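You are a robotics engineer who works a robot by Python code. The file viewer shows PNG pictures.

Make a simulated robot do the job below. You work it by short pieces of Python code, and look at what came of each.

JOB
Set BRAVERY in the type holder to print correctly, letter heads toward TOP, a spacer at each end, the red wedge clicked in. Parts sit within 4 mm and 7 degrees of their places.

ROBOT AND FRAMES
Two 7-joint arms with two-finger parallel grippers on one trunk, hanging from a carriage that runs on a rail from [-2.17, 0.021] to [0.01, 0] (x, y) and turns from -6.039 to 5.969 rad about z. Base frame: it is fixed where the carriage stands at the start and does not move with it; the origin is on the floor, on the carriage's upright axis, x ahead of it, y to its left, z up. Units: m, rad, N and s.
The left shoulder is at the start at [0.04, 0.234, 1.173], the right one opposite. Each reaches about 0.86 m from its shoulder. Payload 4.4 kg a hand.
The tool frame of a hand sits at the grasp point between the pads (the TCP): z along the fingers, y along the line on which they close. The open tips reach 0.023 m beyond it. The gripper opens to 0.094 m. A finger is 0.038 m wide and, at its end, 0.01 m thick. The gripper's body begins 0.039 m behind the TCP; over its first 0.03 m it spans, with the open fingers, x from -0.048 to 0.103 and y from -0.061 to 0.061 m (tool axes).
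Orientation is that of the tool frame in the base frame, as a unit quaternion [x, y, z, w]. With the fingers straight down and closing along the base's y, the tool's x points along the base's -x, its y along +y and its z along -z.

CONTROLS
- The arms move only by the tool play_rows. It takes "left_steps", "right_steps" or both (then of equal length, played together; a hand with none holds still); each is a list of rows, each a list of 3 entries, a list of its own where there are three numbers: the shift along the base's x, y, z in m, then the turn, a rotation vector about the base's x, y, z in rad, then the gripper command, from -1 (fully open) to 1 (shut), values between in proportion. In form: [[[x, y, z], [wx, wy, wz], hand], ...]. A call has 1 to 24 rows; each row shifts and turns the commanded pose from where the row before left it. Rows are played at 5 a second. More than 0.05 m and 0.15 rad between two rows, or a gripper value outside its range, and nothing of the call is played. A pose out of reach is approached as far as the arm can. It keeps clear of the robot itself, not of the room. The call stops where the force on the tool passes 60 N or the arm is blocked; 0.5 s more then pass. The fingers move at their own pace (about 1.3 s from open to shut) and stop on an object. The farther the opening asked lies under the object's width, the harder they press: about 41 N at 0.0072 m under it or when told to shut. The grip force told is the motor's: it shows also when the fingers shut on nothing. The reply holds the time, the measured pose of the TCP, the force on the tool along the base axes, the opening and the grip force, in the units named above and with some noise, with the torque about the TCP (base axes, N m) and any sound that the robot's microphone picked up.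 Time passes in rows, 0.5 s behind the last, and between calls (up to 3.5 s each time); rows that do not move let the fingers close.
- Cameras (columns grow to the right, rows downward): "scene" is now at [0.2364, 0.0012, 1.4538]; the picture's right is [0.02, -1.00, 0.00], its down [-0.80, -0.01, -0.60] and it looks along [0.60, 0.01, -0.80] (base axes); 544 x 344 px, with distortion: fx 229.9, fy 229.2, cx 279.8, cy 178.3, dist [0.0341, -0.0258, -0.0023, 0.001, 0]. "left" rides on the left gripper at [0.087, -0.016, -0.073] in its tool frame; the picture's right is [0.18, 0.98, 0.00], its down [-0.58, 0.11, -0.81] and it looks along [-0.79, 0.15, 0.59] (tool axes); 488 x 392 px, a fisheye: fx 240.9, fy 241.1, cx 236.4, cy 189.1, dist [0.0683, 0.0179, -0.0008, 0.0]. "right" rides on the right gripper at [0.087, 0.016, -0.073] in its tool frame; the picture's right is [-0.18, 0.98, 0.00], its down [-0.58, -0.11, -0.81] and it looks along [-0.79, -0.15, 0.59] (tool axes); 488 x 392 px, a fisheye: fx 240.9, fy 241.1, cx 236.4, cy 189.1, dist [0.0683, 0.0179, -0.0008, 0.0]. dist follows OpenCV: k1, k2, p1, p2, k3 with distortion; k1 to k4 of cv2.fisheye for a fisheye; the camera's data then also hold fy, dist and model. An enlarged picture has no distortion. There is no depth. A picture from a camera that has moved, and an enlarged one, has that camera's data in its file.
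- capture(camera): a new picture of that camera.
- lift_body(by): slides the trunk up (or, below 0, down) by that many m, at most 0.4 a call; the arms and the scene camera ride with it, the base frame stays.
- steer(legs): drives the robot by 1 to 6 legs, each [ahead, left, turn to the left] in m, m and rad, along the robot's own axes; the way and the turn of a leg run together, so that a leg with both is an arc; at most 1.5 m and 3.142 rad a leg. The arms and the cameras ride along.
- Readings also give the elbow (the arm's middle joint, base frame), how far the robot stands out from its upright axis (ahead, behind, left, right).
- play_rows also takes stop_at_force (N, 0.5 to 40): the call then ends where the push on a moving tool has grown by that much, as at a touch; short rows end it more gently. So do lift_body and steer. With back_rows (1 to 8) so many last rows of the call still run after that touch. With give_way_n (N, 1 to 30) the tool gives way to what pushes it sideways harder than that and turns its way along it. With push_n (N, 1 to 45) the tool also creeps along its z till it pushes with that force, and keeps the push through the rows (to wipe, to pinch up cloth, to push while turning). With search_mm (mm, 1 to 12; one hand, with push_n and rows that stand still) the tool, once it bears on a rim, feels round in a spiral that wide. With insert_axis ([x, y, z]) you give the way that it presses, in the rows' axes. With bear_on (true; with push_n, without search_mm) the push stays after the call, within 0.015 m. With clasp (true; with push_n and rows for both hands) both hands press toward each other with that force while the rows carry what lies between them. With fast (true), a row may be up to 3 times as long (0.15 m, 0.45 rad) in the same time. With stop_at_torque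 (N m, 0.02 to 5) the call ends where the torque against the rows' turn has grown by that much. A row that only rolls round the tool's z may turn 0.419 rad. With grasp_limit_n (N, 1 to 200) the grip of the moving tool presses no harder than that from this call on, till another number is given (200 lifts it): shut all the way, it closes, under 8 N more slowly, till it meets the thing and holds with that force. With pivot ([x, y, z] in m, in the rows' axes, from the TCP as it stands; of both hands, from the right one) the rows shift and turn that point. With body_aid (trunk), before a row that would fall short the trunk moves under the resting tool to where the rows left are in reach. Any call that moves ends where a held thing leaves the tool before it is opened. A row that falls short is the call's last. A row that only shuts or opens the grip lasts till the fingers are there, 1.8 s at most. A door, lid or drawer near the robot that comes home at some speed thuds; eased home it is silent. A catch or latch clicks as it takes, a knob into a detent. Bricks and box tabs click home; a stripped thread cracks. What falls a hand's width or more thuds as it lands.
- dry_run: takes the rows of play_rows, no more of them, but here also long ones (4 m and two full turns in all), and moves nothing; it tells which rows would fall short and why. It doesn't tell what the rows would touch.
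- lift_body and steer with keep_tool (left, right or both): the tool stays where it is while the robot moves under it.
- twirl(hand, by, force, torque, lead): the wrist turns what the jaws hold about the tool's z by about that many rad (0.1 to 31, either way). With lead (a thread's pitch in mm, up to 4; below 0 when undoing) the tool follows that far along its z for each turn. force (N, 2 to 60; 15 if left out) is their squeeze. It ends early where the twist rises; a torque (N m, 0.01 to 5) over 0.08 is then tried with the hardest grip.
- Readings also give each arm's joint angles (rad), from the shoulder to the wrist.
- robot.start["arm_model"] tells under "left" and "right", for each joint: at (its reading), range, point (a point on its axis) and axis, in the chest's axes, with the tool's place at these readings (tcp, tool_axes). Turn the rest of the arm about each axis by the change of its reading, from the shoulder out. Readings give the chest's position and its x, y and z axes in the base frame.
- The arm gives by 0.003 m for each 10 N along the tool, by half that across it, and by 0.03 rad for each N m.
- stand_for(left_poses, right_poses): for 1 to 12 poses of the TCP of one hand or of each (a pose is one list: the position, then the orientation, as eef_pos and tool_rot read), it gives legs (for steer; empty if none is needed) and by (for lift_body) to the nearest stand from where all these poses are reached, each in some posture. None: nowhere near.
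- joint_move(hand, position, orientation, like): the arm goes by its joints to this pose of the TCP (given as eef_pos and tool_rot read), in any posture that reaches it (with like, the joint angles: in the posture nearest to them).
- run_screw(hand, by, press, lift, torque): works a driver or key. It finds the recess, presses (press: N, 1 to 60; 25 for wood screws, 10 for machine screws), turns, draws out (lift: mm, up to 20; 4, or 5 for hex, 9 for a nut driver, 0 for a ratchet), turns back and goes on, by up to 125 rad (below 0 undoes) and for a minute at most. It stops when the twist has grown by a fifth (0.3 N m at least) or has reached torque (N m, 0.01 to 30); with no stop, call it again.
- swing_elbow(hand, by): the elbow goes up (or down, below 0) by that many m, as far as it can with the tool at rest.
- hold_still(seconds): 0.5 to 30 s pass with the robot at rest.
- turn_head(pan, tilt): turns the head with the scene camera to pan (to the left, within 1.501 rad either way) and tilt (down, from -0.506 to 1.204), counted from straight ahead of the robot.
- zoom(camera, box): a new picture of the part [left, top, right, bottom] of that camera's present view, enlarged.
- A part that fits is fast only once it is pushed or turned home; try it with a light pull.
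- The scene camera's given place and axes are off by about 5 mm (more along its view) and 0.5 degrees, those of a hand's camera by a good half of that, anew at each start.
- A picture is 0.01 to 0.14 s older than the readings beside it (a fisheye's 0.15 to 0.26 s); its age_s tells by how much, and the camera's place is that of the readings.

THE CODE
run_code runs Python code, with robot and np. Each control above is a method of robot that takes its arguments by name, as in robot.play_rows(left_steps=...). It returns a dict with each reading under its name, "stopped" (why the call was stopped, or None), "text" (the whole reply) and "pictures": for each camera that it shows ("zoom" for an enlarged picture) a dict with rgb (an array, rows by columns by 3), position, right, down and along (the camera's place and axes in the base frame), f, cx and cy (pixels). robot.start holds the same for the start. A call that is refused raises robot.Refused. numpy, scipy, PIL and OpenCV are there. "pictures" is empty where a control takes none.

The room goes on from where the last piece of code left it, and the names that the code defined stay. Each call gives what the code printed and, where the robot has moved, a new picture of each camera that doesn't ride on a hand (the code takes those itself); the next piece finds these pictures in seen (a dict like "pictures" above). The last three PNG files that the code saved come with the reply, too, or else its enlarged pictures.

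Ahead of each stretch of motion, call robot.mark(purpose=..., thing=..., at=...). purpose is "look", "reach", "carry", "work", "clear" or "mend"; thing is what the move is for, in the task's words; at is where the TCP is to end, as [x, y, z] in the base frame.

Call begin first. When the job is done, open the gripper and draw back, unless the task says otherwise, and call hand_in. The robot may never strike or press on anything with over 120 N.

Request:
begin()

```text
The code runs in /workdir/runs/start0.
clock: 0.0
left_eef_pos: [0.4915, 0.1955, 1.2174]
left_tool_rot: [0.0, 1.0, 0.001, 0.0]
left_contact_force: [-0.8, 0.0, 0.3]
left_moment: [0.03, -0.01, -0.01]
left_opening: 0.0941
left_grip_force: 0.1
left_joint angles: [1.735, 0.681, -1.197, 1.749, 1.799, -2.011, 1.145]
left_elbow: [0.3459, 0.4469, 1.2332]
right_eef_pos: [0.3882, -0.2261, 1.198]
right_tool_rot: [0.0, 1.0, 0.0, 0.001]
right_contact_force: [-0.2, 0.0, -0.9]
right_moment: [-0.03, -0.03, 0.01]
right_opening: 0.0941
right_grip_force: 0.0
right_joint angles: [1.66, 0.871, -1.068, 2.135, -1.192, 2.011, -1.778]
right_elbow: [0.3015, -0.5042, 1.2101]
trunk travel left (down, up): [-0.31, 0.46]
robot x, y, heading: [0.0015, 0.0011, 0.003]
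stands out: [0.543, 0.094, 0.526, 0.581]
chest position: [-0.0001, 0.0009, 1.1733]
chest axes: [[1.0, 0.0, 0.0], [0.0, 1.0, 0.0], [0.0, 0.0, 1.0]]
head pan, tilt: [0.016, 0.922]
at 0 s; pictures: scene
```

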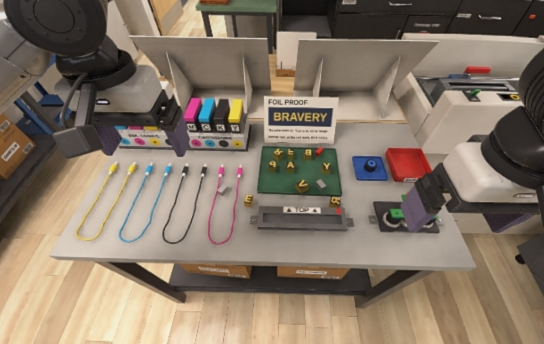

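```python
import cv2, json
from PIL import Image
def save(p,name):
    Image.fromarray(np.asarray(p['rgb']).astype(np.uint8)).save(name)
print(robot.start.keys())
print({k:v for k,v in robot.start['pictures']['scene'].items() if k!='rgb'})
z1=robot.zoom(camera='scene',box=[255,90,350,150]); save(z1['pictures']['zoom'],'a.png')
z2=robot.zoom(camera='scene',box=[250,138,350,202]); save(z2['pictures']['zoom'],'b.png')
z3=robot.zoom(camera='scene',box=[238,180,362,245]); save(z3['pictures']['zoom'],'c.png')
print(z2['text'])
print({k:(v if k!='rgb' else v.shape) for k,v in z2['pictures']['zoom'].items()})
print(robot.start['arm_model'])
```

```text
dict_keys(['stopped', 'text', 'clock', 'left_eef_pos', 'left_tool_rot', 'left_contact_force', 'left_moment', 'left_opening', 'left_grip_force', 'left_joint angles', 'left_elbow', 'right_eef_pos', 'right_tool_rot', 'right_contact_force', 'right_moment', 'right_opening', 'right_grip_force', 'right_joint angles', 'right_elbow', 'trunk travel left (down, up)', 'robot x, y, heading', 'stands out', 'chest position', 'chest axes', 'head pan, tilt', 'pictures', 'arm_model'])
{'position': array([2.3640e-01, 1.2000e-03, 1.4538e+00]), 'right': array([ 0.0156, -0.9999,  0.    ]), 'down': array([-0.7963, -0.0124, -0.6047]), 'along': array([ 0.6047,  0.0094, -0.7964]), 'f': 229.9, 'cx': 279.8, 'cy': 178.3, 'fy': 229.2, 'dist': array([ 0.0341, -0.0258, -0.0023,  0.001 ,  0.    ]), 'model': 'radial', 'age_s': 0.106}
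5.39 times; it has an f, cx and cy of its own
{'position': array([2.3640e-01, 1.2000e-03, 1.4538e+00]), 'right': array([ 0.0156, -0.9999,  0.    ]), 'down': array([-0.7963, -0.0124, -0.6047]), 'along': array([ 0.6047,  0.0094, -0.7964]), 'f': 1238.5, 'cx': 163.9, 'cy': 217.3, 'age_s': 0.106, 'rgb': (346, 544, 3)}
{'left': {'at': [1.73416, 0.68033, -1.19782, 1.74899, 1.79943, -2.0101, 1.14441], 'range': [[-1.15192, 2.96706], [-0.40143, 2.56563], [-2.56563, 2.56563], [0.03491, 2.51327], [-2.86234, 2.86234], [-2.00713, 2.00713], [-3.00197, 3.00197]], 'point': [[0.04, 0.1614, 0.0], [0.04, 0.2343, 0.0], [0.1262, 0.305, 0.0142], [0.3435, 0.4473, 0.0616], [0.409, 0.3768, 0.1123], [0.4919, 0.1945, 0.2064], [0.4919, 0.1945, 0.1514]], 'axis': [[0.0, -1.0, 0.0], [-0.1627, 0.0, 0.9867], [-0.767, -0.6291, -0.1265], [0.3777, -0.2832, -0.8816], [-0.3746, 0.824, -0.4252], [-0.9103, -0.4139, 0.0], [0.0, -0.0001, 1.0]], 'slides': [False, False, False, False, False, False, False], 'tcp': [0.4919, 0.1945, 0.0444], 'tool_axes': [[-1.0, -0.0004, 0.0], [-0.0004, 1.0, 0.0001], [0.0, 0.0001, -1.0]]}, 'right': {'at': [1.65928, 0.87144, -1.06901, 2.13384, -1.19136, 2.00992, -1.77867], 'range': [[-1.15192, 2.96706], [-0.40143, 2.56563], [-2.56563, 2.56563], [0.03491, 2.51327], [-2.86234, 2.86234], [-2.00713, 2.00713], [-3.00197, 3.00197]], 'point': [[0.04, -0.1614, 0.0], [0.04, -0.2344, 0.0], [0.112, -0.3203, 0.0064], [0.2997, -0.5033, 0.0382], [0.3466, -0.4218, 0.0929], [0.3879, -0.2258, 0.1869], [0.3879, -0.2258, 0.1319]], 'axis': [[0.0, -1.0, 0.0], [0.0883, 0.0, -0.9961], [0.6412, -0.7652, 0.0569], [-0.4441, -0.3097, 0.8408], [0.1869, 0.8857, 0.4249], [-0.9784, 0.2065, -0.0003], [0.0002, -0.0004, -1.0]], 'slides': [False, False, False, False, False, False, False], 'tcp': [0.388, -0.2258, 0.0249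], 'tool_axes': [[-1.0, 0.0001, -0.0002], [0.0001, 1.0, -0.0004], [0.0002, -0.0004, -1.0]]}}
at 0 s; pictures: a.png, b.png, c.png
```

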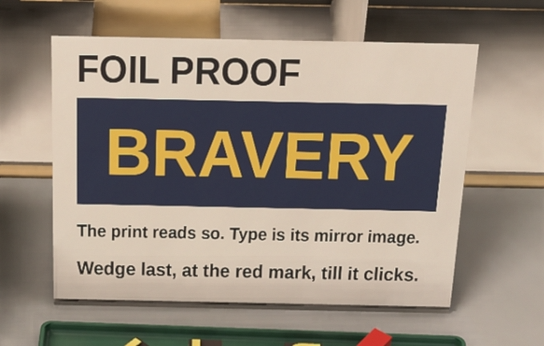

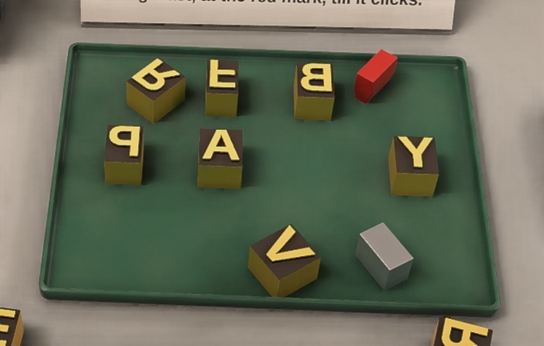

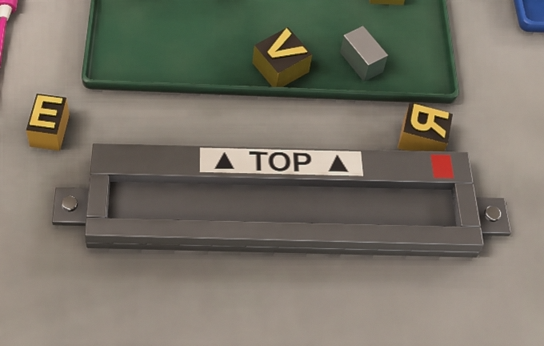

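```python
def Z(cam,box,name=None,scale=2):
    z=robot.zoom(camera=cam,box=box); p=z['pictures']['zoom']
    if name:
        im=Image.fromarray(np.asarray(p['rgb']).astype(np.uint8)); im=im.resize((im.width*scale,im.height*scale),Image.BICUBIC); im.save(name)
    return p
zA=Z('scene',[195,165,275,216],'a.png')
zB=Z('scene',[262,138,342,189],'b.png')
zC=Z('scene',[280,175,360,226],'c.png')
```

```text
at 0 s; pictures: a.png, b.png, c.png
```

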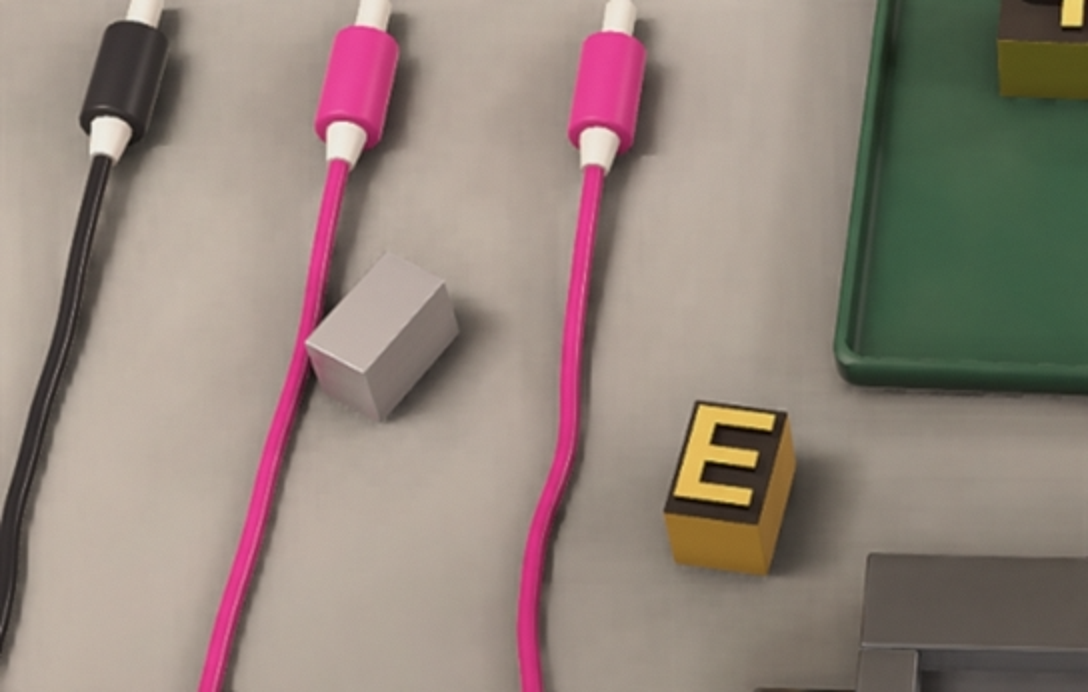

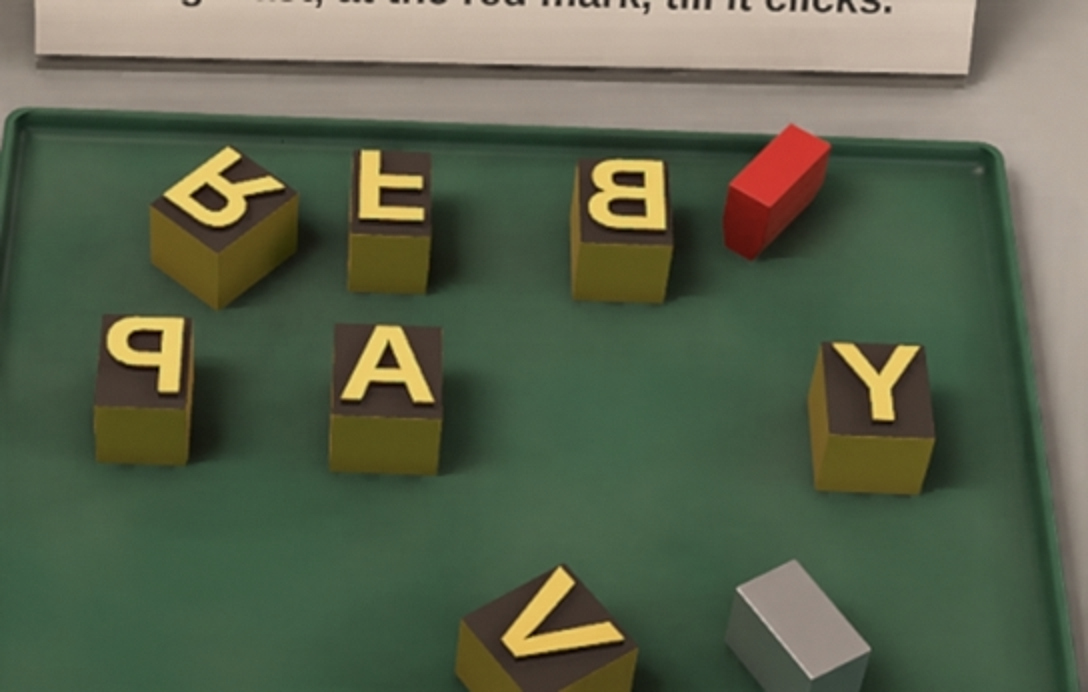

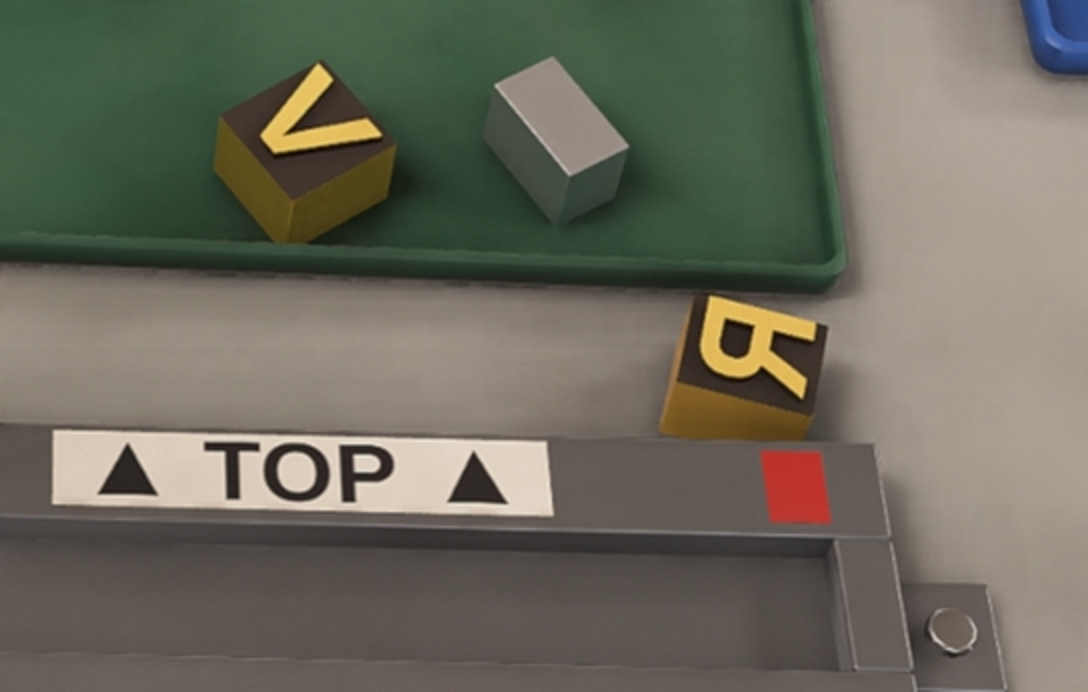

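```python
cl=robot.capture(camera='left')['pictures']['left']; cr=robot.capture(camera='right')['pictures']['right']
def sv(p,name,scale=2):
    im=Image.fromarray(np.asarray(p['rgb']).astype(np.uint8)); im=im.resize((int(im.width*scale),int(im.height*scale)),Image.BICUBIC); im.save(name)
sv(cl,'a.png'); sv(cr,'b.png')
print({k:v for k,v in cl.items() if k!='rgb'});print({k:v for k,v in cr.items() if k!='rgb'})
zD=Z('scene',[240,185,320,236],'c.png')
```

```text
{'position': array([0.4047, 0.1781, 1.2906]), 'right': array([-1.846e-01,  9.828e-01, -4.000e-04]), 'down': array([0.5798, 0.1093, 0.8074]), 'along': array([ 0.7937,  0.1488, -0.5899]), 'f': 240.9, 'cx': 236.4, 'cy': 189.1, 'fy': 241.1, 'dist': array([ 0.0683,  0.0179, -0.0008,  0.    ]), 'model': 'fisheye', 'age_s': 0.194}
{'position': array([ 0.3007, -0.2094,  1.2699]), 'right': array([1.858e-01, 9.826e-01, 2.000e-04]), 'down': array([ 0.5817, -0.1101,  0.806 ]), 'along': array([ 0.7919, -0.1496, -0.592 ]), 'f': 240.9, 'cx': 236.4, 'cy': 189.1, 'fy': 241.1, 'dist': array([ 0.0683,  0.0179, -0.0008,  0.    ]), 'model': 'fisheye', 'age_s': 0.192}
at 0 s; pictures: a.png, b.png, c.png
```

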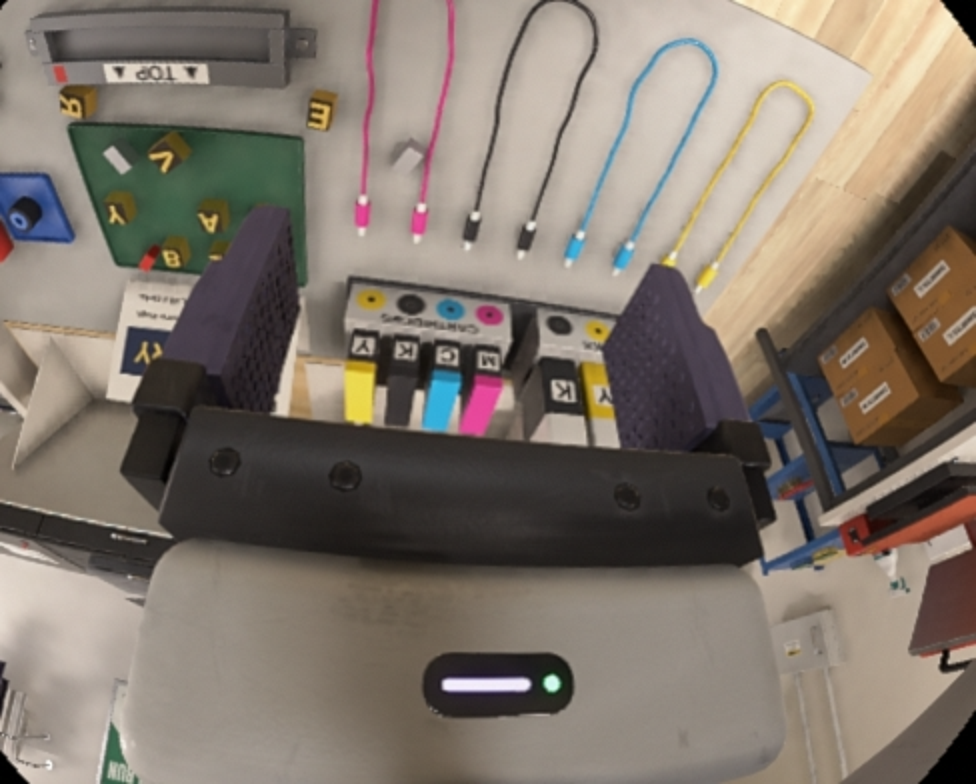

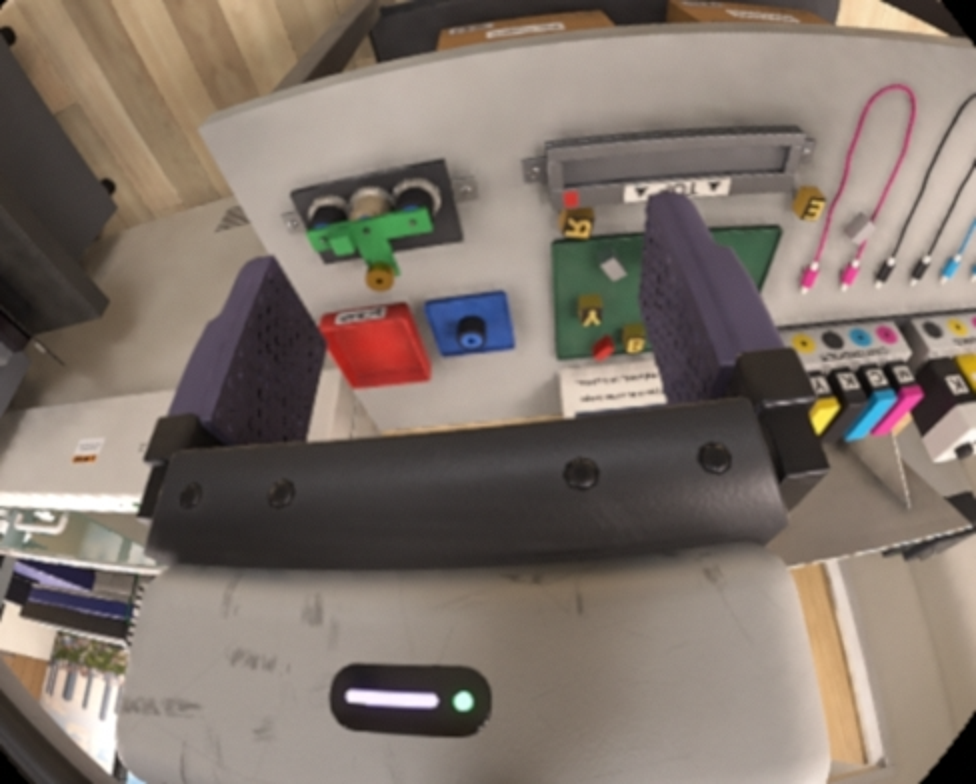

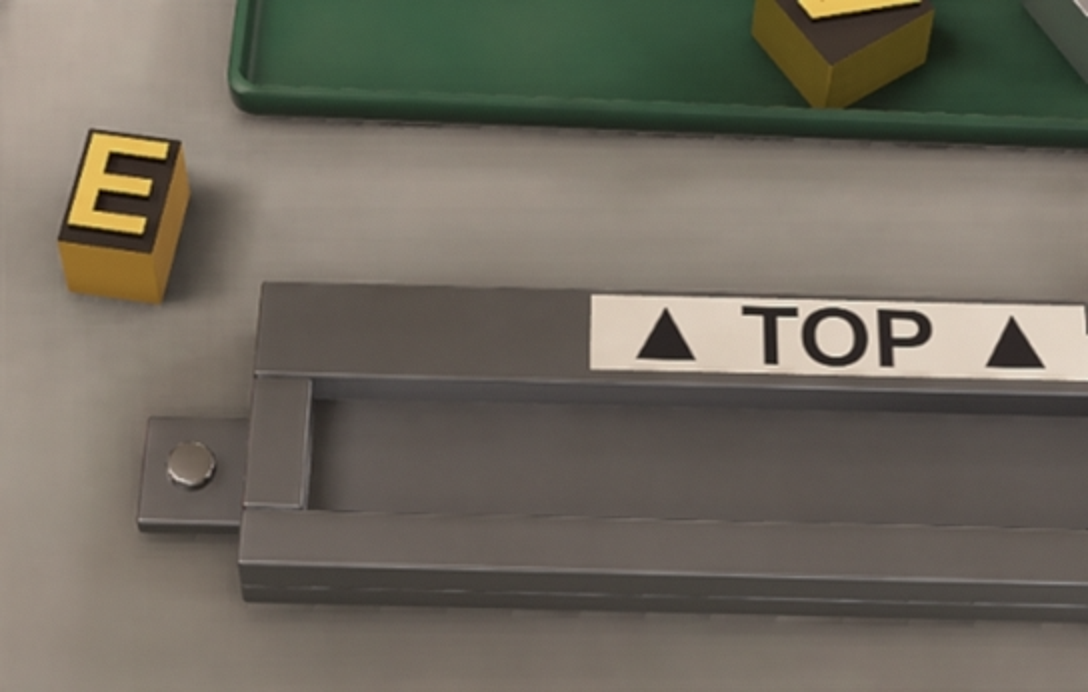

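```python
zL=Z('left',[10,0,130,96],'a.png'); zR=Z('right',[255,55,375,151],'b.png'); zL2=Z('left',[110,0,230,96],'c.png')
for p in (zL,zR,zL2): print({k:(v if k!='rgb' else v.shape) for k,v in p.items()})
```

```text
{'position': array([0.4047, 0.1781, 1.2906]), 'right': array([-1.846e-01,  9.828e-01, -4.000e-04]), 'down': array([0.5798, 0.1093, 0.8074]), 'along': array([ 0.7937,  0.1488, -0.5899]), 'f': 469.6, 'cx': 715.8, 'cy': 642.3, 'age_s': 0.194, 'rgb': (488, 488, 3)}
{'position': array([ 0.3007, -0.2094,  1.2699]), 'right': array([1.858e-01, 9.826e-01, 2.000e-04]), 'down': array([ 0.5817, -0.1101,  0.806 ]), 'along': array([ 0.7919, -0.1496, -0.592 ]), 'f': 796.4, 'cx': -62.1, 'cy': 573.0, 'age_s': 0.192, 'rgb': (488, 488, 3)}
{'position': array([0.4047, 0.1781, 1.2906]), 'right': array([-1.846e-01,  9.828e-01, -4.000e-04]), 'down': array([0.5798, 0.1093, 0.8074]), 'along': array([ 0.7937,  0.1488, -0.5899]), 'f': 745.7, 'cx': 508.3, 'cy': 773.6, 'age_s': 0.194, 'rgb': (488, 488, 3)}
at 0 s; pictures: a.png, b.png, c.png
```

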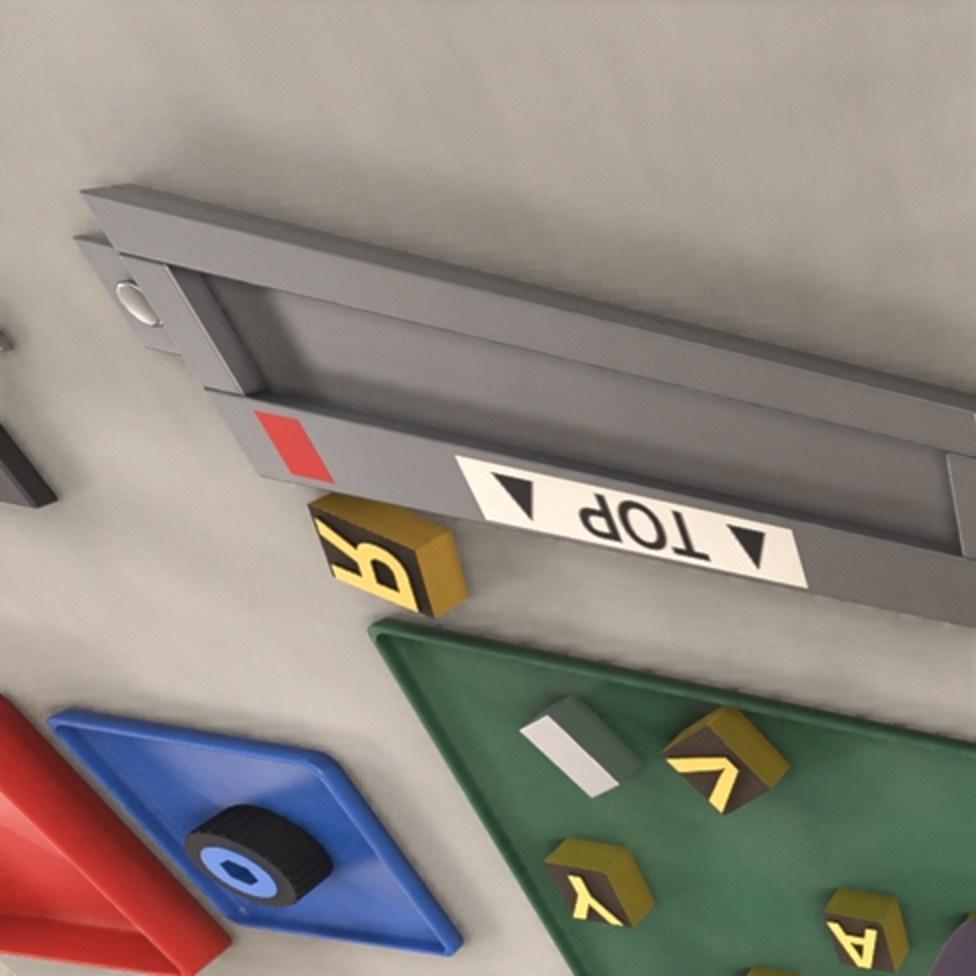

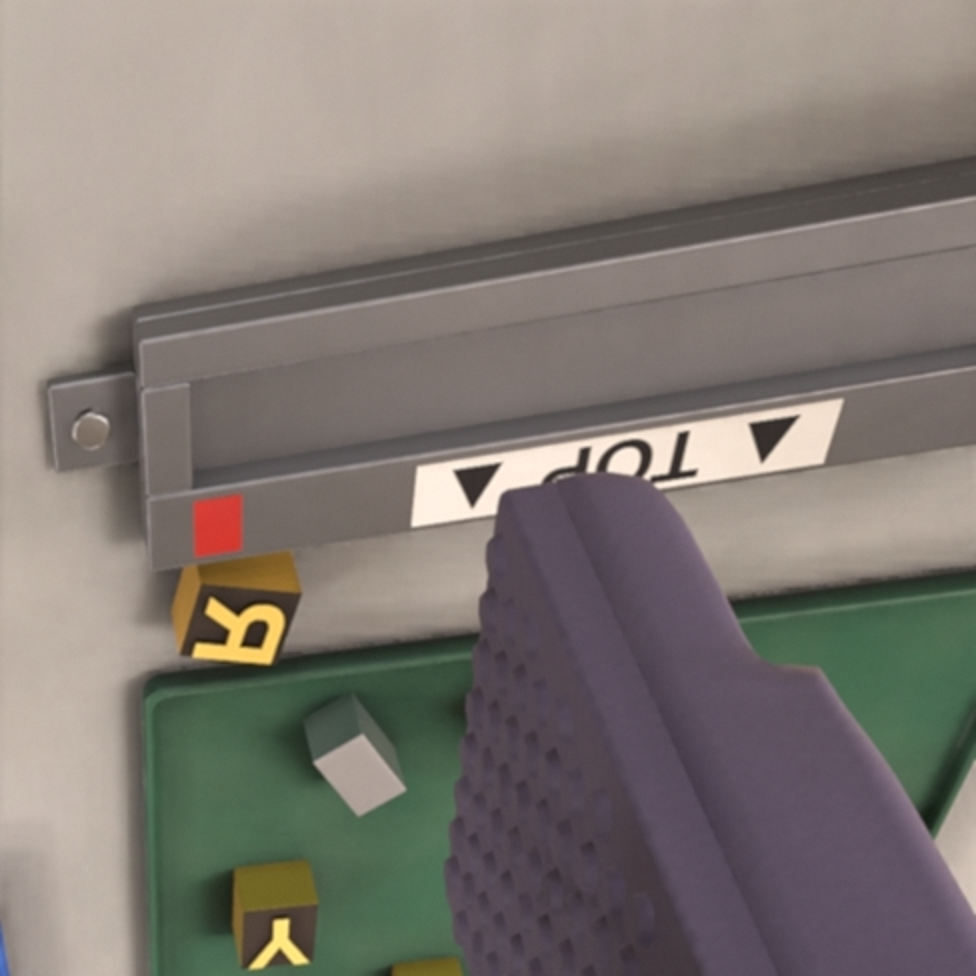

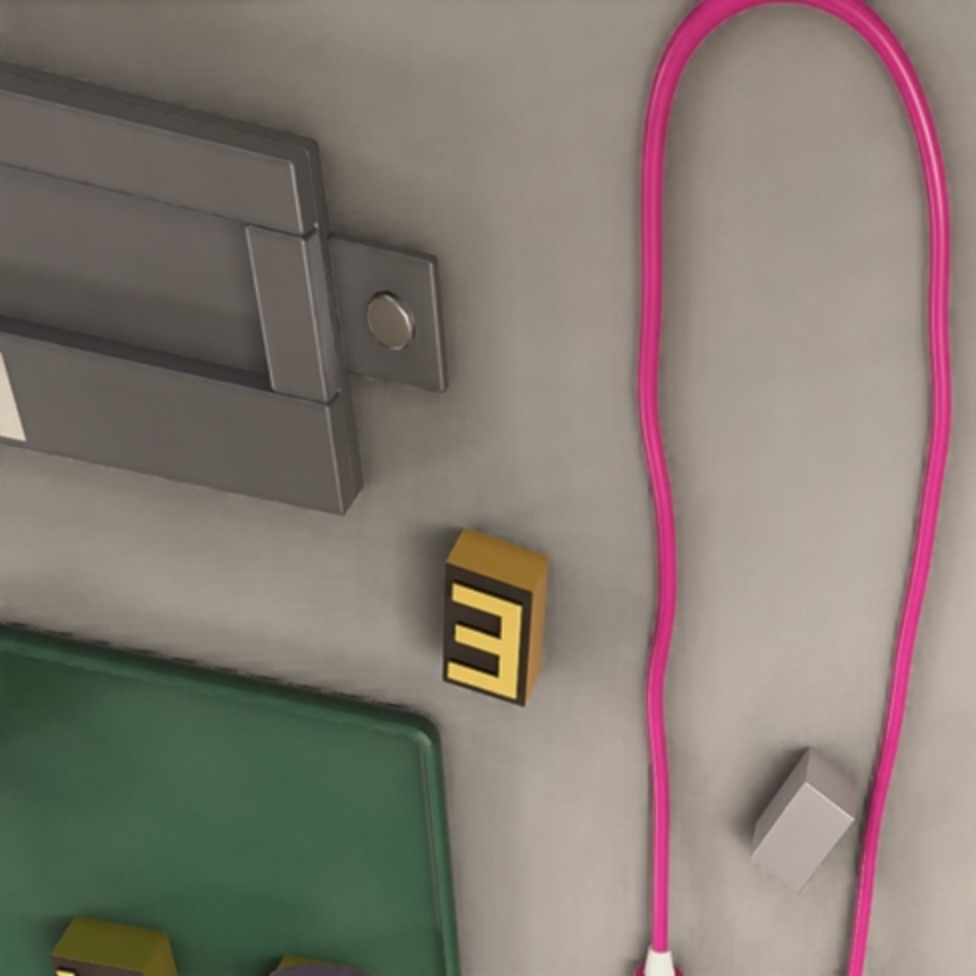

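```python
def ray(p,u,v,s=2):
    u=(u+0.5)/s-0.5; v=(v+0.5)/s-0.5
    d=p['right']*(u-p['cx'])/p['f']+p['down']*(v-p['cy'])/p['f']+p['along']
    return np.array(p['position']),d/np.linalg.norm(d)
def tri(obs):
    A=np.zeros((3,3));b=np.zeros(3);rs=[ray(*o) for o in obs]
    for o,d in rs:
        M=np.eye(3)-np.outer(d,d);A+=M;b+=M@o
    X=np.linalg.solve(A,b)
    return X,[round(1000*np.linalg.norm(np.cross(X-o,d)),1) for o,d in rs]
def onz(p,u,v,z,s=2):
    o,d=ray(p,u,v,s); return o+d*(z-o[2])/d[2]
np.set_printoptions(precision=4,suppress=True,linewidth=160)
P={'FR':[(zC,874,444),(zL,258,473),(zR,152,570)],
'FL':[(zD,264,283),(zL2,343,514)],
'NL':[(zD,239,562),(zL2,294,162)],
'NR':[(zL,80,191),(zR,141,343)],
'rFL':[(zC,761,451),(zL,335,484),(zR,241,549)],
'rFR':[(zC,820,452),(zL,292,476),(zR,195,557)],
'rNR':[(zC,831,523),(zL,254,410),(zR,193,502)],
'rNL':[(zC,770,521),(zL,296,418),(zR,242,494)],
'tFL':[(zC,53,431),(zL,808,588),(zR,826,462)],
'tFR':[(zC,547,441),(zL,485,520),(zR,411,527)],
'tNR':[(zC,553,516),(zL,455,456),(zR,416,466)],
'tNL':[(zC,52,503),(zL,792,529),(zR,844,398)],
'boltL':[(zD,190,463),(zL2,390,321)],
'boltR':[(zC,953,630),(zR,90,430)],
'E_FL':[(zD,90,129),(zL2,524,706)],
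'E_FR':[(zD,181,139),(zL2,443,680)],
'E_NR':[(zD,152,251),(zL2,446,564)],
'E_NL':[(zD,58,239),(zL2,533,591)],
'E_NRb':[(zD,162,303),(zL2,464,528)],
'E_NLb':[(zD,69,292),(zL2,549,556)],
'S_N':[(zC,569,176),(zL,548,714),(zR,362,735)],
'S_R':[(zC,629,146),(zL,520,730),(zR,313,763)],
'S_F':[(zC,553,57),(zL,592,798),(zR,359,816)],
'S_L':[(zC,495,84),(zL,619,784),(zR,406,790)],
}
for k,o in P.items():
    X,r=tri(o); s=''
    if len(o)==3: s=str(tri(o[1:]))
    print(k,X,r,s)
```

```text
FR [ 0.5642 -0.1803  0.8919] [np.float64(6.3), np.float64(4.1), np.float64(3.4)] (array([ 0.5648, -0.184 ,  0.8923]), [np.float64(1.7), np.float64(1.7)])
FL [0.5541 0.06   0.9182] [np.float64(4.5), np.float64(4.5)] 
NL [0.4967 0.0602 0.9138] [np.float64(5.3), np.float64(5.3)] 
NR [ 0.5029 -0.1836  0.8922] [np.float64(1.8), np.float64(1.8)] 
rFL [ 0.5621 -0.1568  0.8924] [np.float64(6.6), np.float64(4.6), np.float64(3.4)] (array([ 0.5629, -0.1605,  0.8928]), [np.float64(2.0), np.float64(2.0)])
rFR [ 0.5621 -0.1689  0.8926] [np.float64(6.6), np.float64(4.6), np.float64(3.4)] (array([ 0.5629, -0.1726,  0.8931]), [np.float64(2.1), np.float64(2.1)])
rNR [ 0.5461 -0.1689  0.8918] [np.float64(6.5), np.float64(4.4), np.float64(3.3)] (array([ 0.5468, -0.1726,  0.8924]), [np.float64(1.8), np.float64(1.8)])
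rNL [ 0.5456 -0.1564  0.8928] [np.float64(6.7), np.float64(4.5), np.float64(3.5)] (array([ 0.5463, -0.1603,  0.8933]), [np.float64(1.8), np.float64(1.8)])
tFL [ 0.5637 -0.0115  0.894 ] [np.float64(7.8), np.float64(5.5), np.float64(3.7)] (array([ 0.5644, -0.0159,  0.8945]), [np.float64(2.2), np.float64(2.2)])
tFR [ 0.5634 -0.113   0.8932] [np.float64(7.0), np.float64(4.9), np.float64(3.6)] (array([ 0.5641, -0.117 ,  0.8937]), [np.float64(2.1), np.float64(2.1)])
tNR [ 0.5466 -0.1129  0.8923] [np.float64(7.1), np.float64(5.0), np.float64(3.6)] (array([ 0.5473, -0.1169,  0.8929]), [np.float64(2.1), np.float64(2.1)])
tNL [ 0.5471 -0.0115  0.8932] [np.float64(7.9), np.float64(5.4), np.float64(3.8)] (array([ 0.5477, -0.016 ,  0.8937]), [np.float64(1.9), np.float64(1.9)])
boltL [0.5205 0.0723 0.9071] [np.float64(5.1), np.float64(5.1)] 
boltR [ 0.5399 -0.1954  0.8557] [np.float64(1.5), np.float64(1.5)] 
E_FL [0.5838 0.097  0.9271] [np.float64(4.0), np.float64(4.0)] 
E_FR [0.5825 0.0787 0.9255] [np.float64(3.8), np.float64(3.8)] 
E_NR [0.5578 0.0821 0.9236] [np.float64(4.4), np.float64(4.4)] 
E_NL [0.5592 0.1007 0.9252] [np.float64(4.3), np.float64(4.3)] 
E_NRb [0.5577 0.0818 0.9037] [np.float64(4.7), np.float64(4.7)] 
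E_NLb [0.5593 0.1007 0.9051] [np.float64(4.8), np.float64(4.8)] 
S_N [ 0.6257 -0.1227  0.8985] [np.float64(6.9), np.float64(4.0), np.float64(3.8)] (array([ 0.6263, -0.1267,  0.8987]), [np.float64(1.3), np.float64(1.3)])
S_R [ 0.6339 -0.1365  0.8986] [np.float64(6.8), np.float64(4.1), np.float64(3.8)] (array([ 0.6346, -0.1405,  0.8987]), [np.float64(1.5), np.float64(1.5)])
S_F [ 0.6575 -0.122   0.8993] [np.float64(6.9), np.float64(4.3), np.float64(3.9)] (array([ 0.6581, -0.126 ,  0.8993]), [np.float64(1.7), np.float64(1.7)])
S_L [ 0.6496 -0.1085  0.8991] [np.float64(6.9), np.float64(4.2), np.float64(3.9)] (array([ 0.6501, -0.1126,  0.8991]), [np.float64(1.5), np.float64(1.5)])
at 0 s; pictures: none, as the robot has not moved
```

```python
fS1=Z('scene',[85,95,205,171],'a.png'); fS2=Z('scene',[385,165,505,241],'b.png')
fL=Z('left',[60,80,200,220],'c.png')
print({k:(v if k!='rgb' else v.shape) for k,v in fL.items()})
```

```text
{'position': array([0.4047, 0.1781, 1.2906]), 'right': array([-0.1846,  0.9828, -0.0004]), 'down': array([0.5798, 0.1093, 0.8074]), 'along': array([ 0.7937,  0.1488, -0.5899]), 'f': 647.6, 'cx': 586.8, 'cy': 376.7, 'age_s': 0.194, 'rgb': (488, 488, 3)}
at 0 s; pictures: a.png, b.png, c.png
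```

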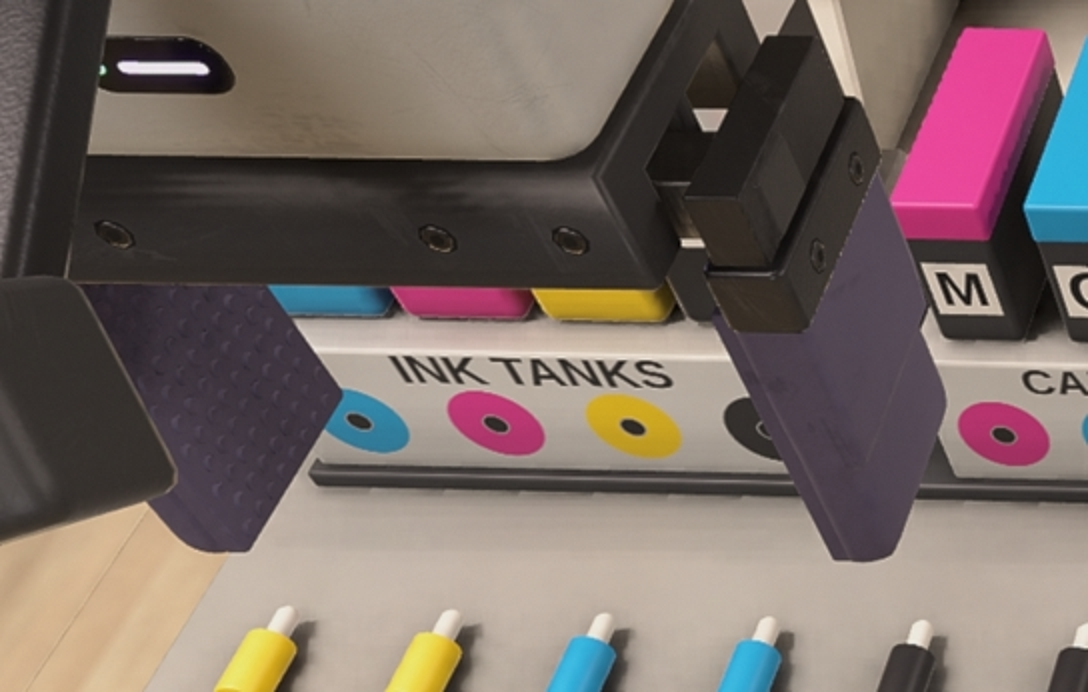

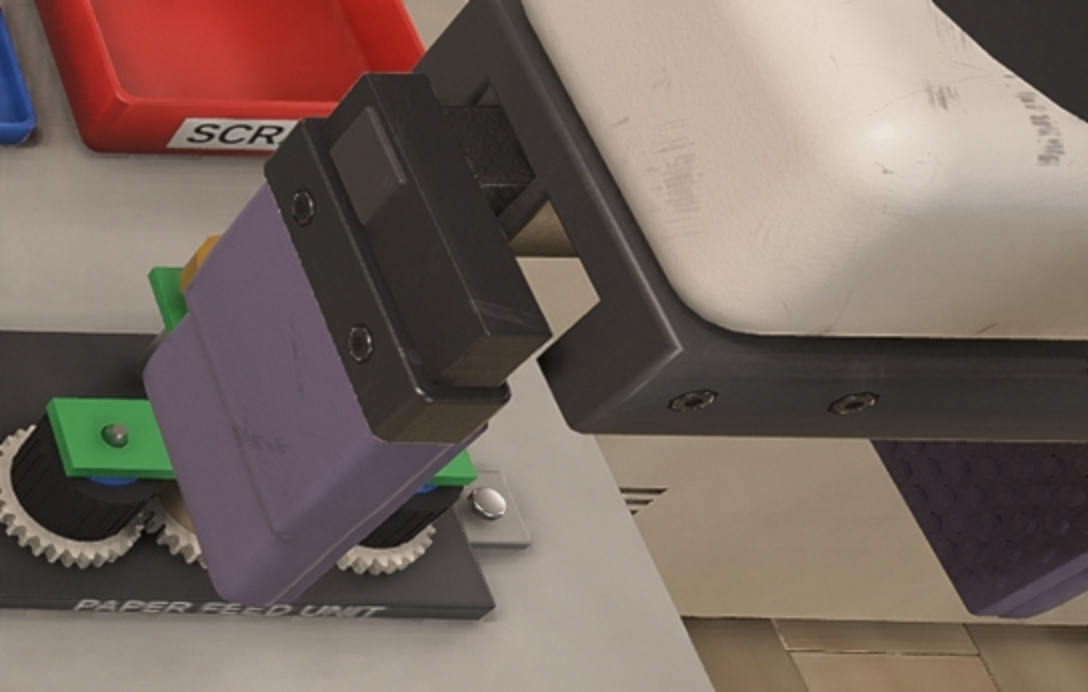

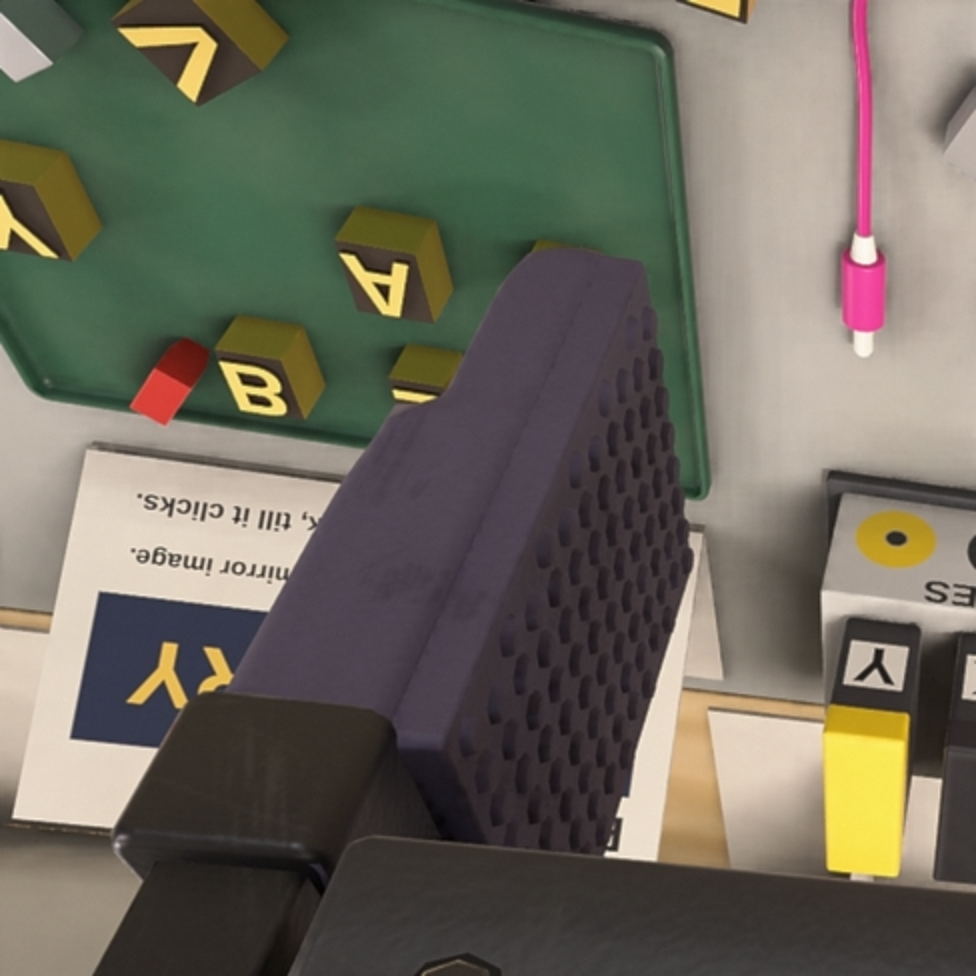

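```python
from scipy.spatial.transform import Rotation as Rot
from scipy.optimize import least_squares
def proj(p,X,s=2):
    d=np.asarray(X)-p['position']; z=d@p['along']
    u=p['f']*(d@p['right'])/z+p['cx']; v=p['f']*(d@p['down'])/z+p['cy']
    return np.stack([(u+0.5)*s-0.5,(v+0.5)*s-0.5],-1)
st=robot.start
for h,ps in (('left',[fS1,fL]),('right',[fS2,zR])):
    R=Rot.from_quat(st[h+'_tool_rot']).as_matrix(); t=np.array(st[h+'_eef_pos'])
    for sx in (1,-1):
        for sy in (1,-1):
            X=t+R@np.array([sx*0.019,sy*0.047,0.023])
            print(h,sx,sy,[proj(p,X).round(0) for p in ps])
fL2=Z('left',[270,100,400,230],'a.png')
fR1=Z('right',[70,100,200,230],'b.png')
fR2=Z('right',[280,80,410,210],'c.png')
for h,ps in (('left',[fL2]),('right',[fR1,fR2])):
    R=Rot.from_quat(st[h+'_tool_rot']).as_matrix(); t=np.array(st[h+'_eef_pos'])
    for sx in (1,-1):
        for sy in (1,-1):
            X=t+R@np.array([sx*0.019,sy*0.047,0.023])
            print(h,sx,sy,[proj(p,X).round(0) for p in ps])
```

```text
left 1 1 [array([347., 551.]), array([1723.,  417.])]
left 1 -1 [array([904., 558.]), array([668., 246.])]
left -1 1 [array([437., 394.]), array([1552.,  675.])]
left -1 -1 [array([960., 401.]), array([713., 567.])]
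right 1 1 [array([323., 572.]), array([515., 545.])]
right 1 -1 [array([983., 581.]), array([-786.,  753.])]
right -1 1 [array([238., 344.]), array([457., 938.])]
right -1 -1 [array([850., 352.]), array([-578., 1067.])]
left 1 1 [array([416., 284.])]
left 1 -1 [array([-782.,   90.])]
left -1 1 [array([222., 577.])]
left -1 -1 [array([-731.,  455.])]
right 1 1 [array([1782.,  116.]), array([302., 281.])]
right 1 -1 [array([592., 306.]), array([-829.,  462.])]
right -1 1 [array([1729.,  475.]), array([251., 623.])]
right -1 -1 [array([782., 594.]), array([-649.,  735.])]
at 0 s; pictures: a.png, b.png, c.png
```

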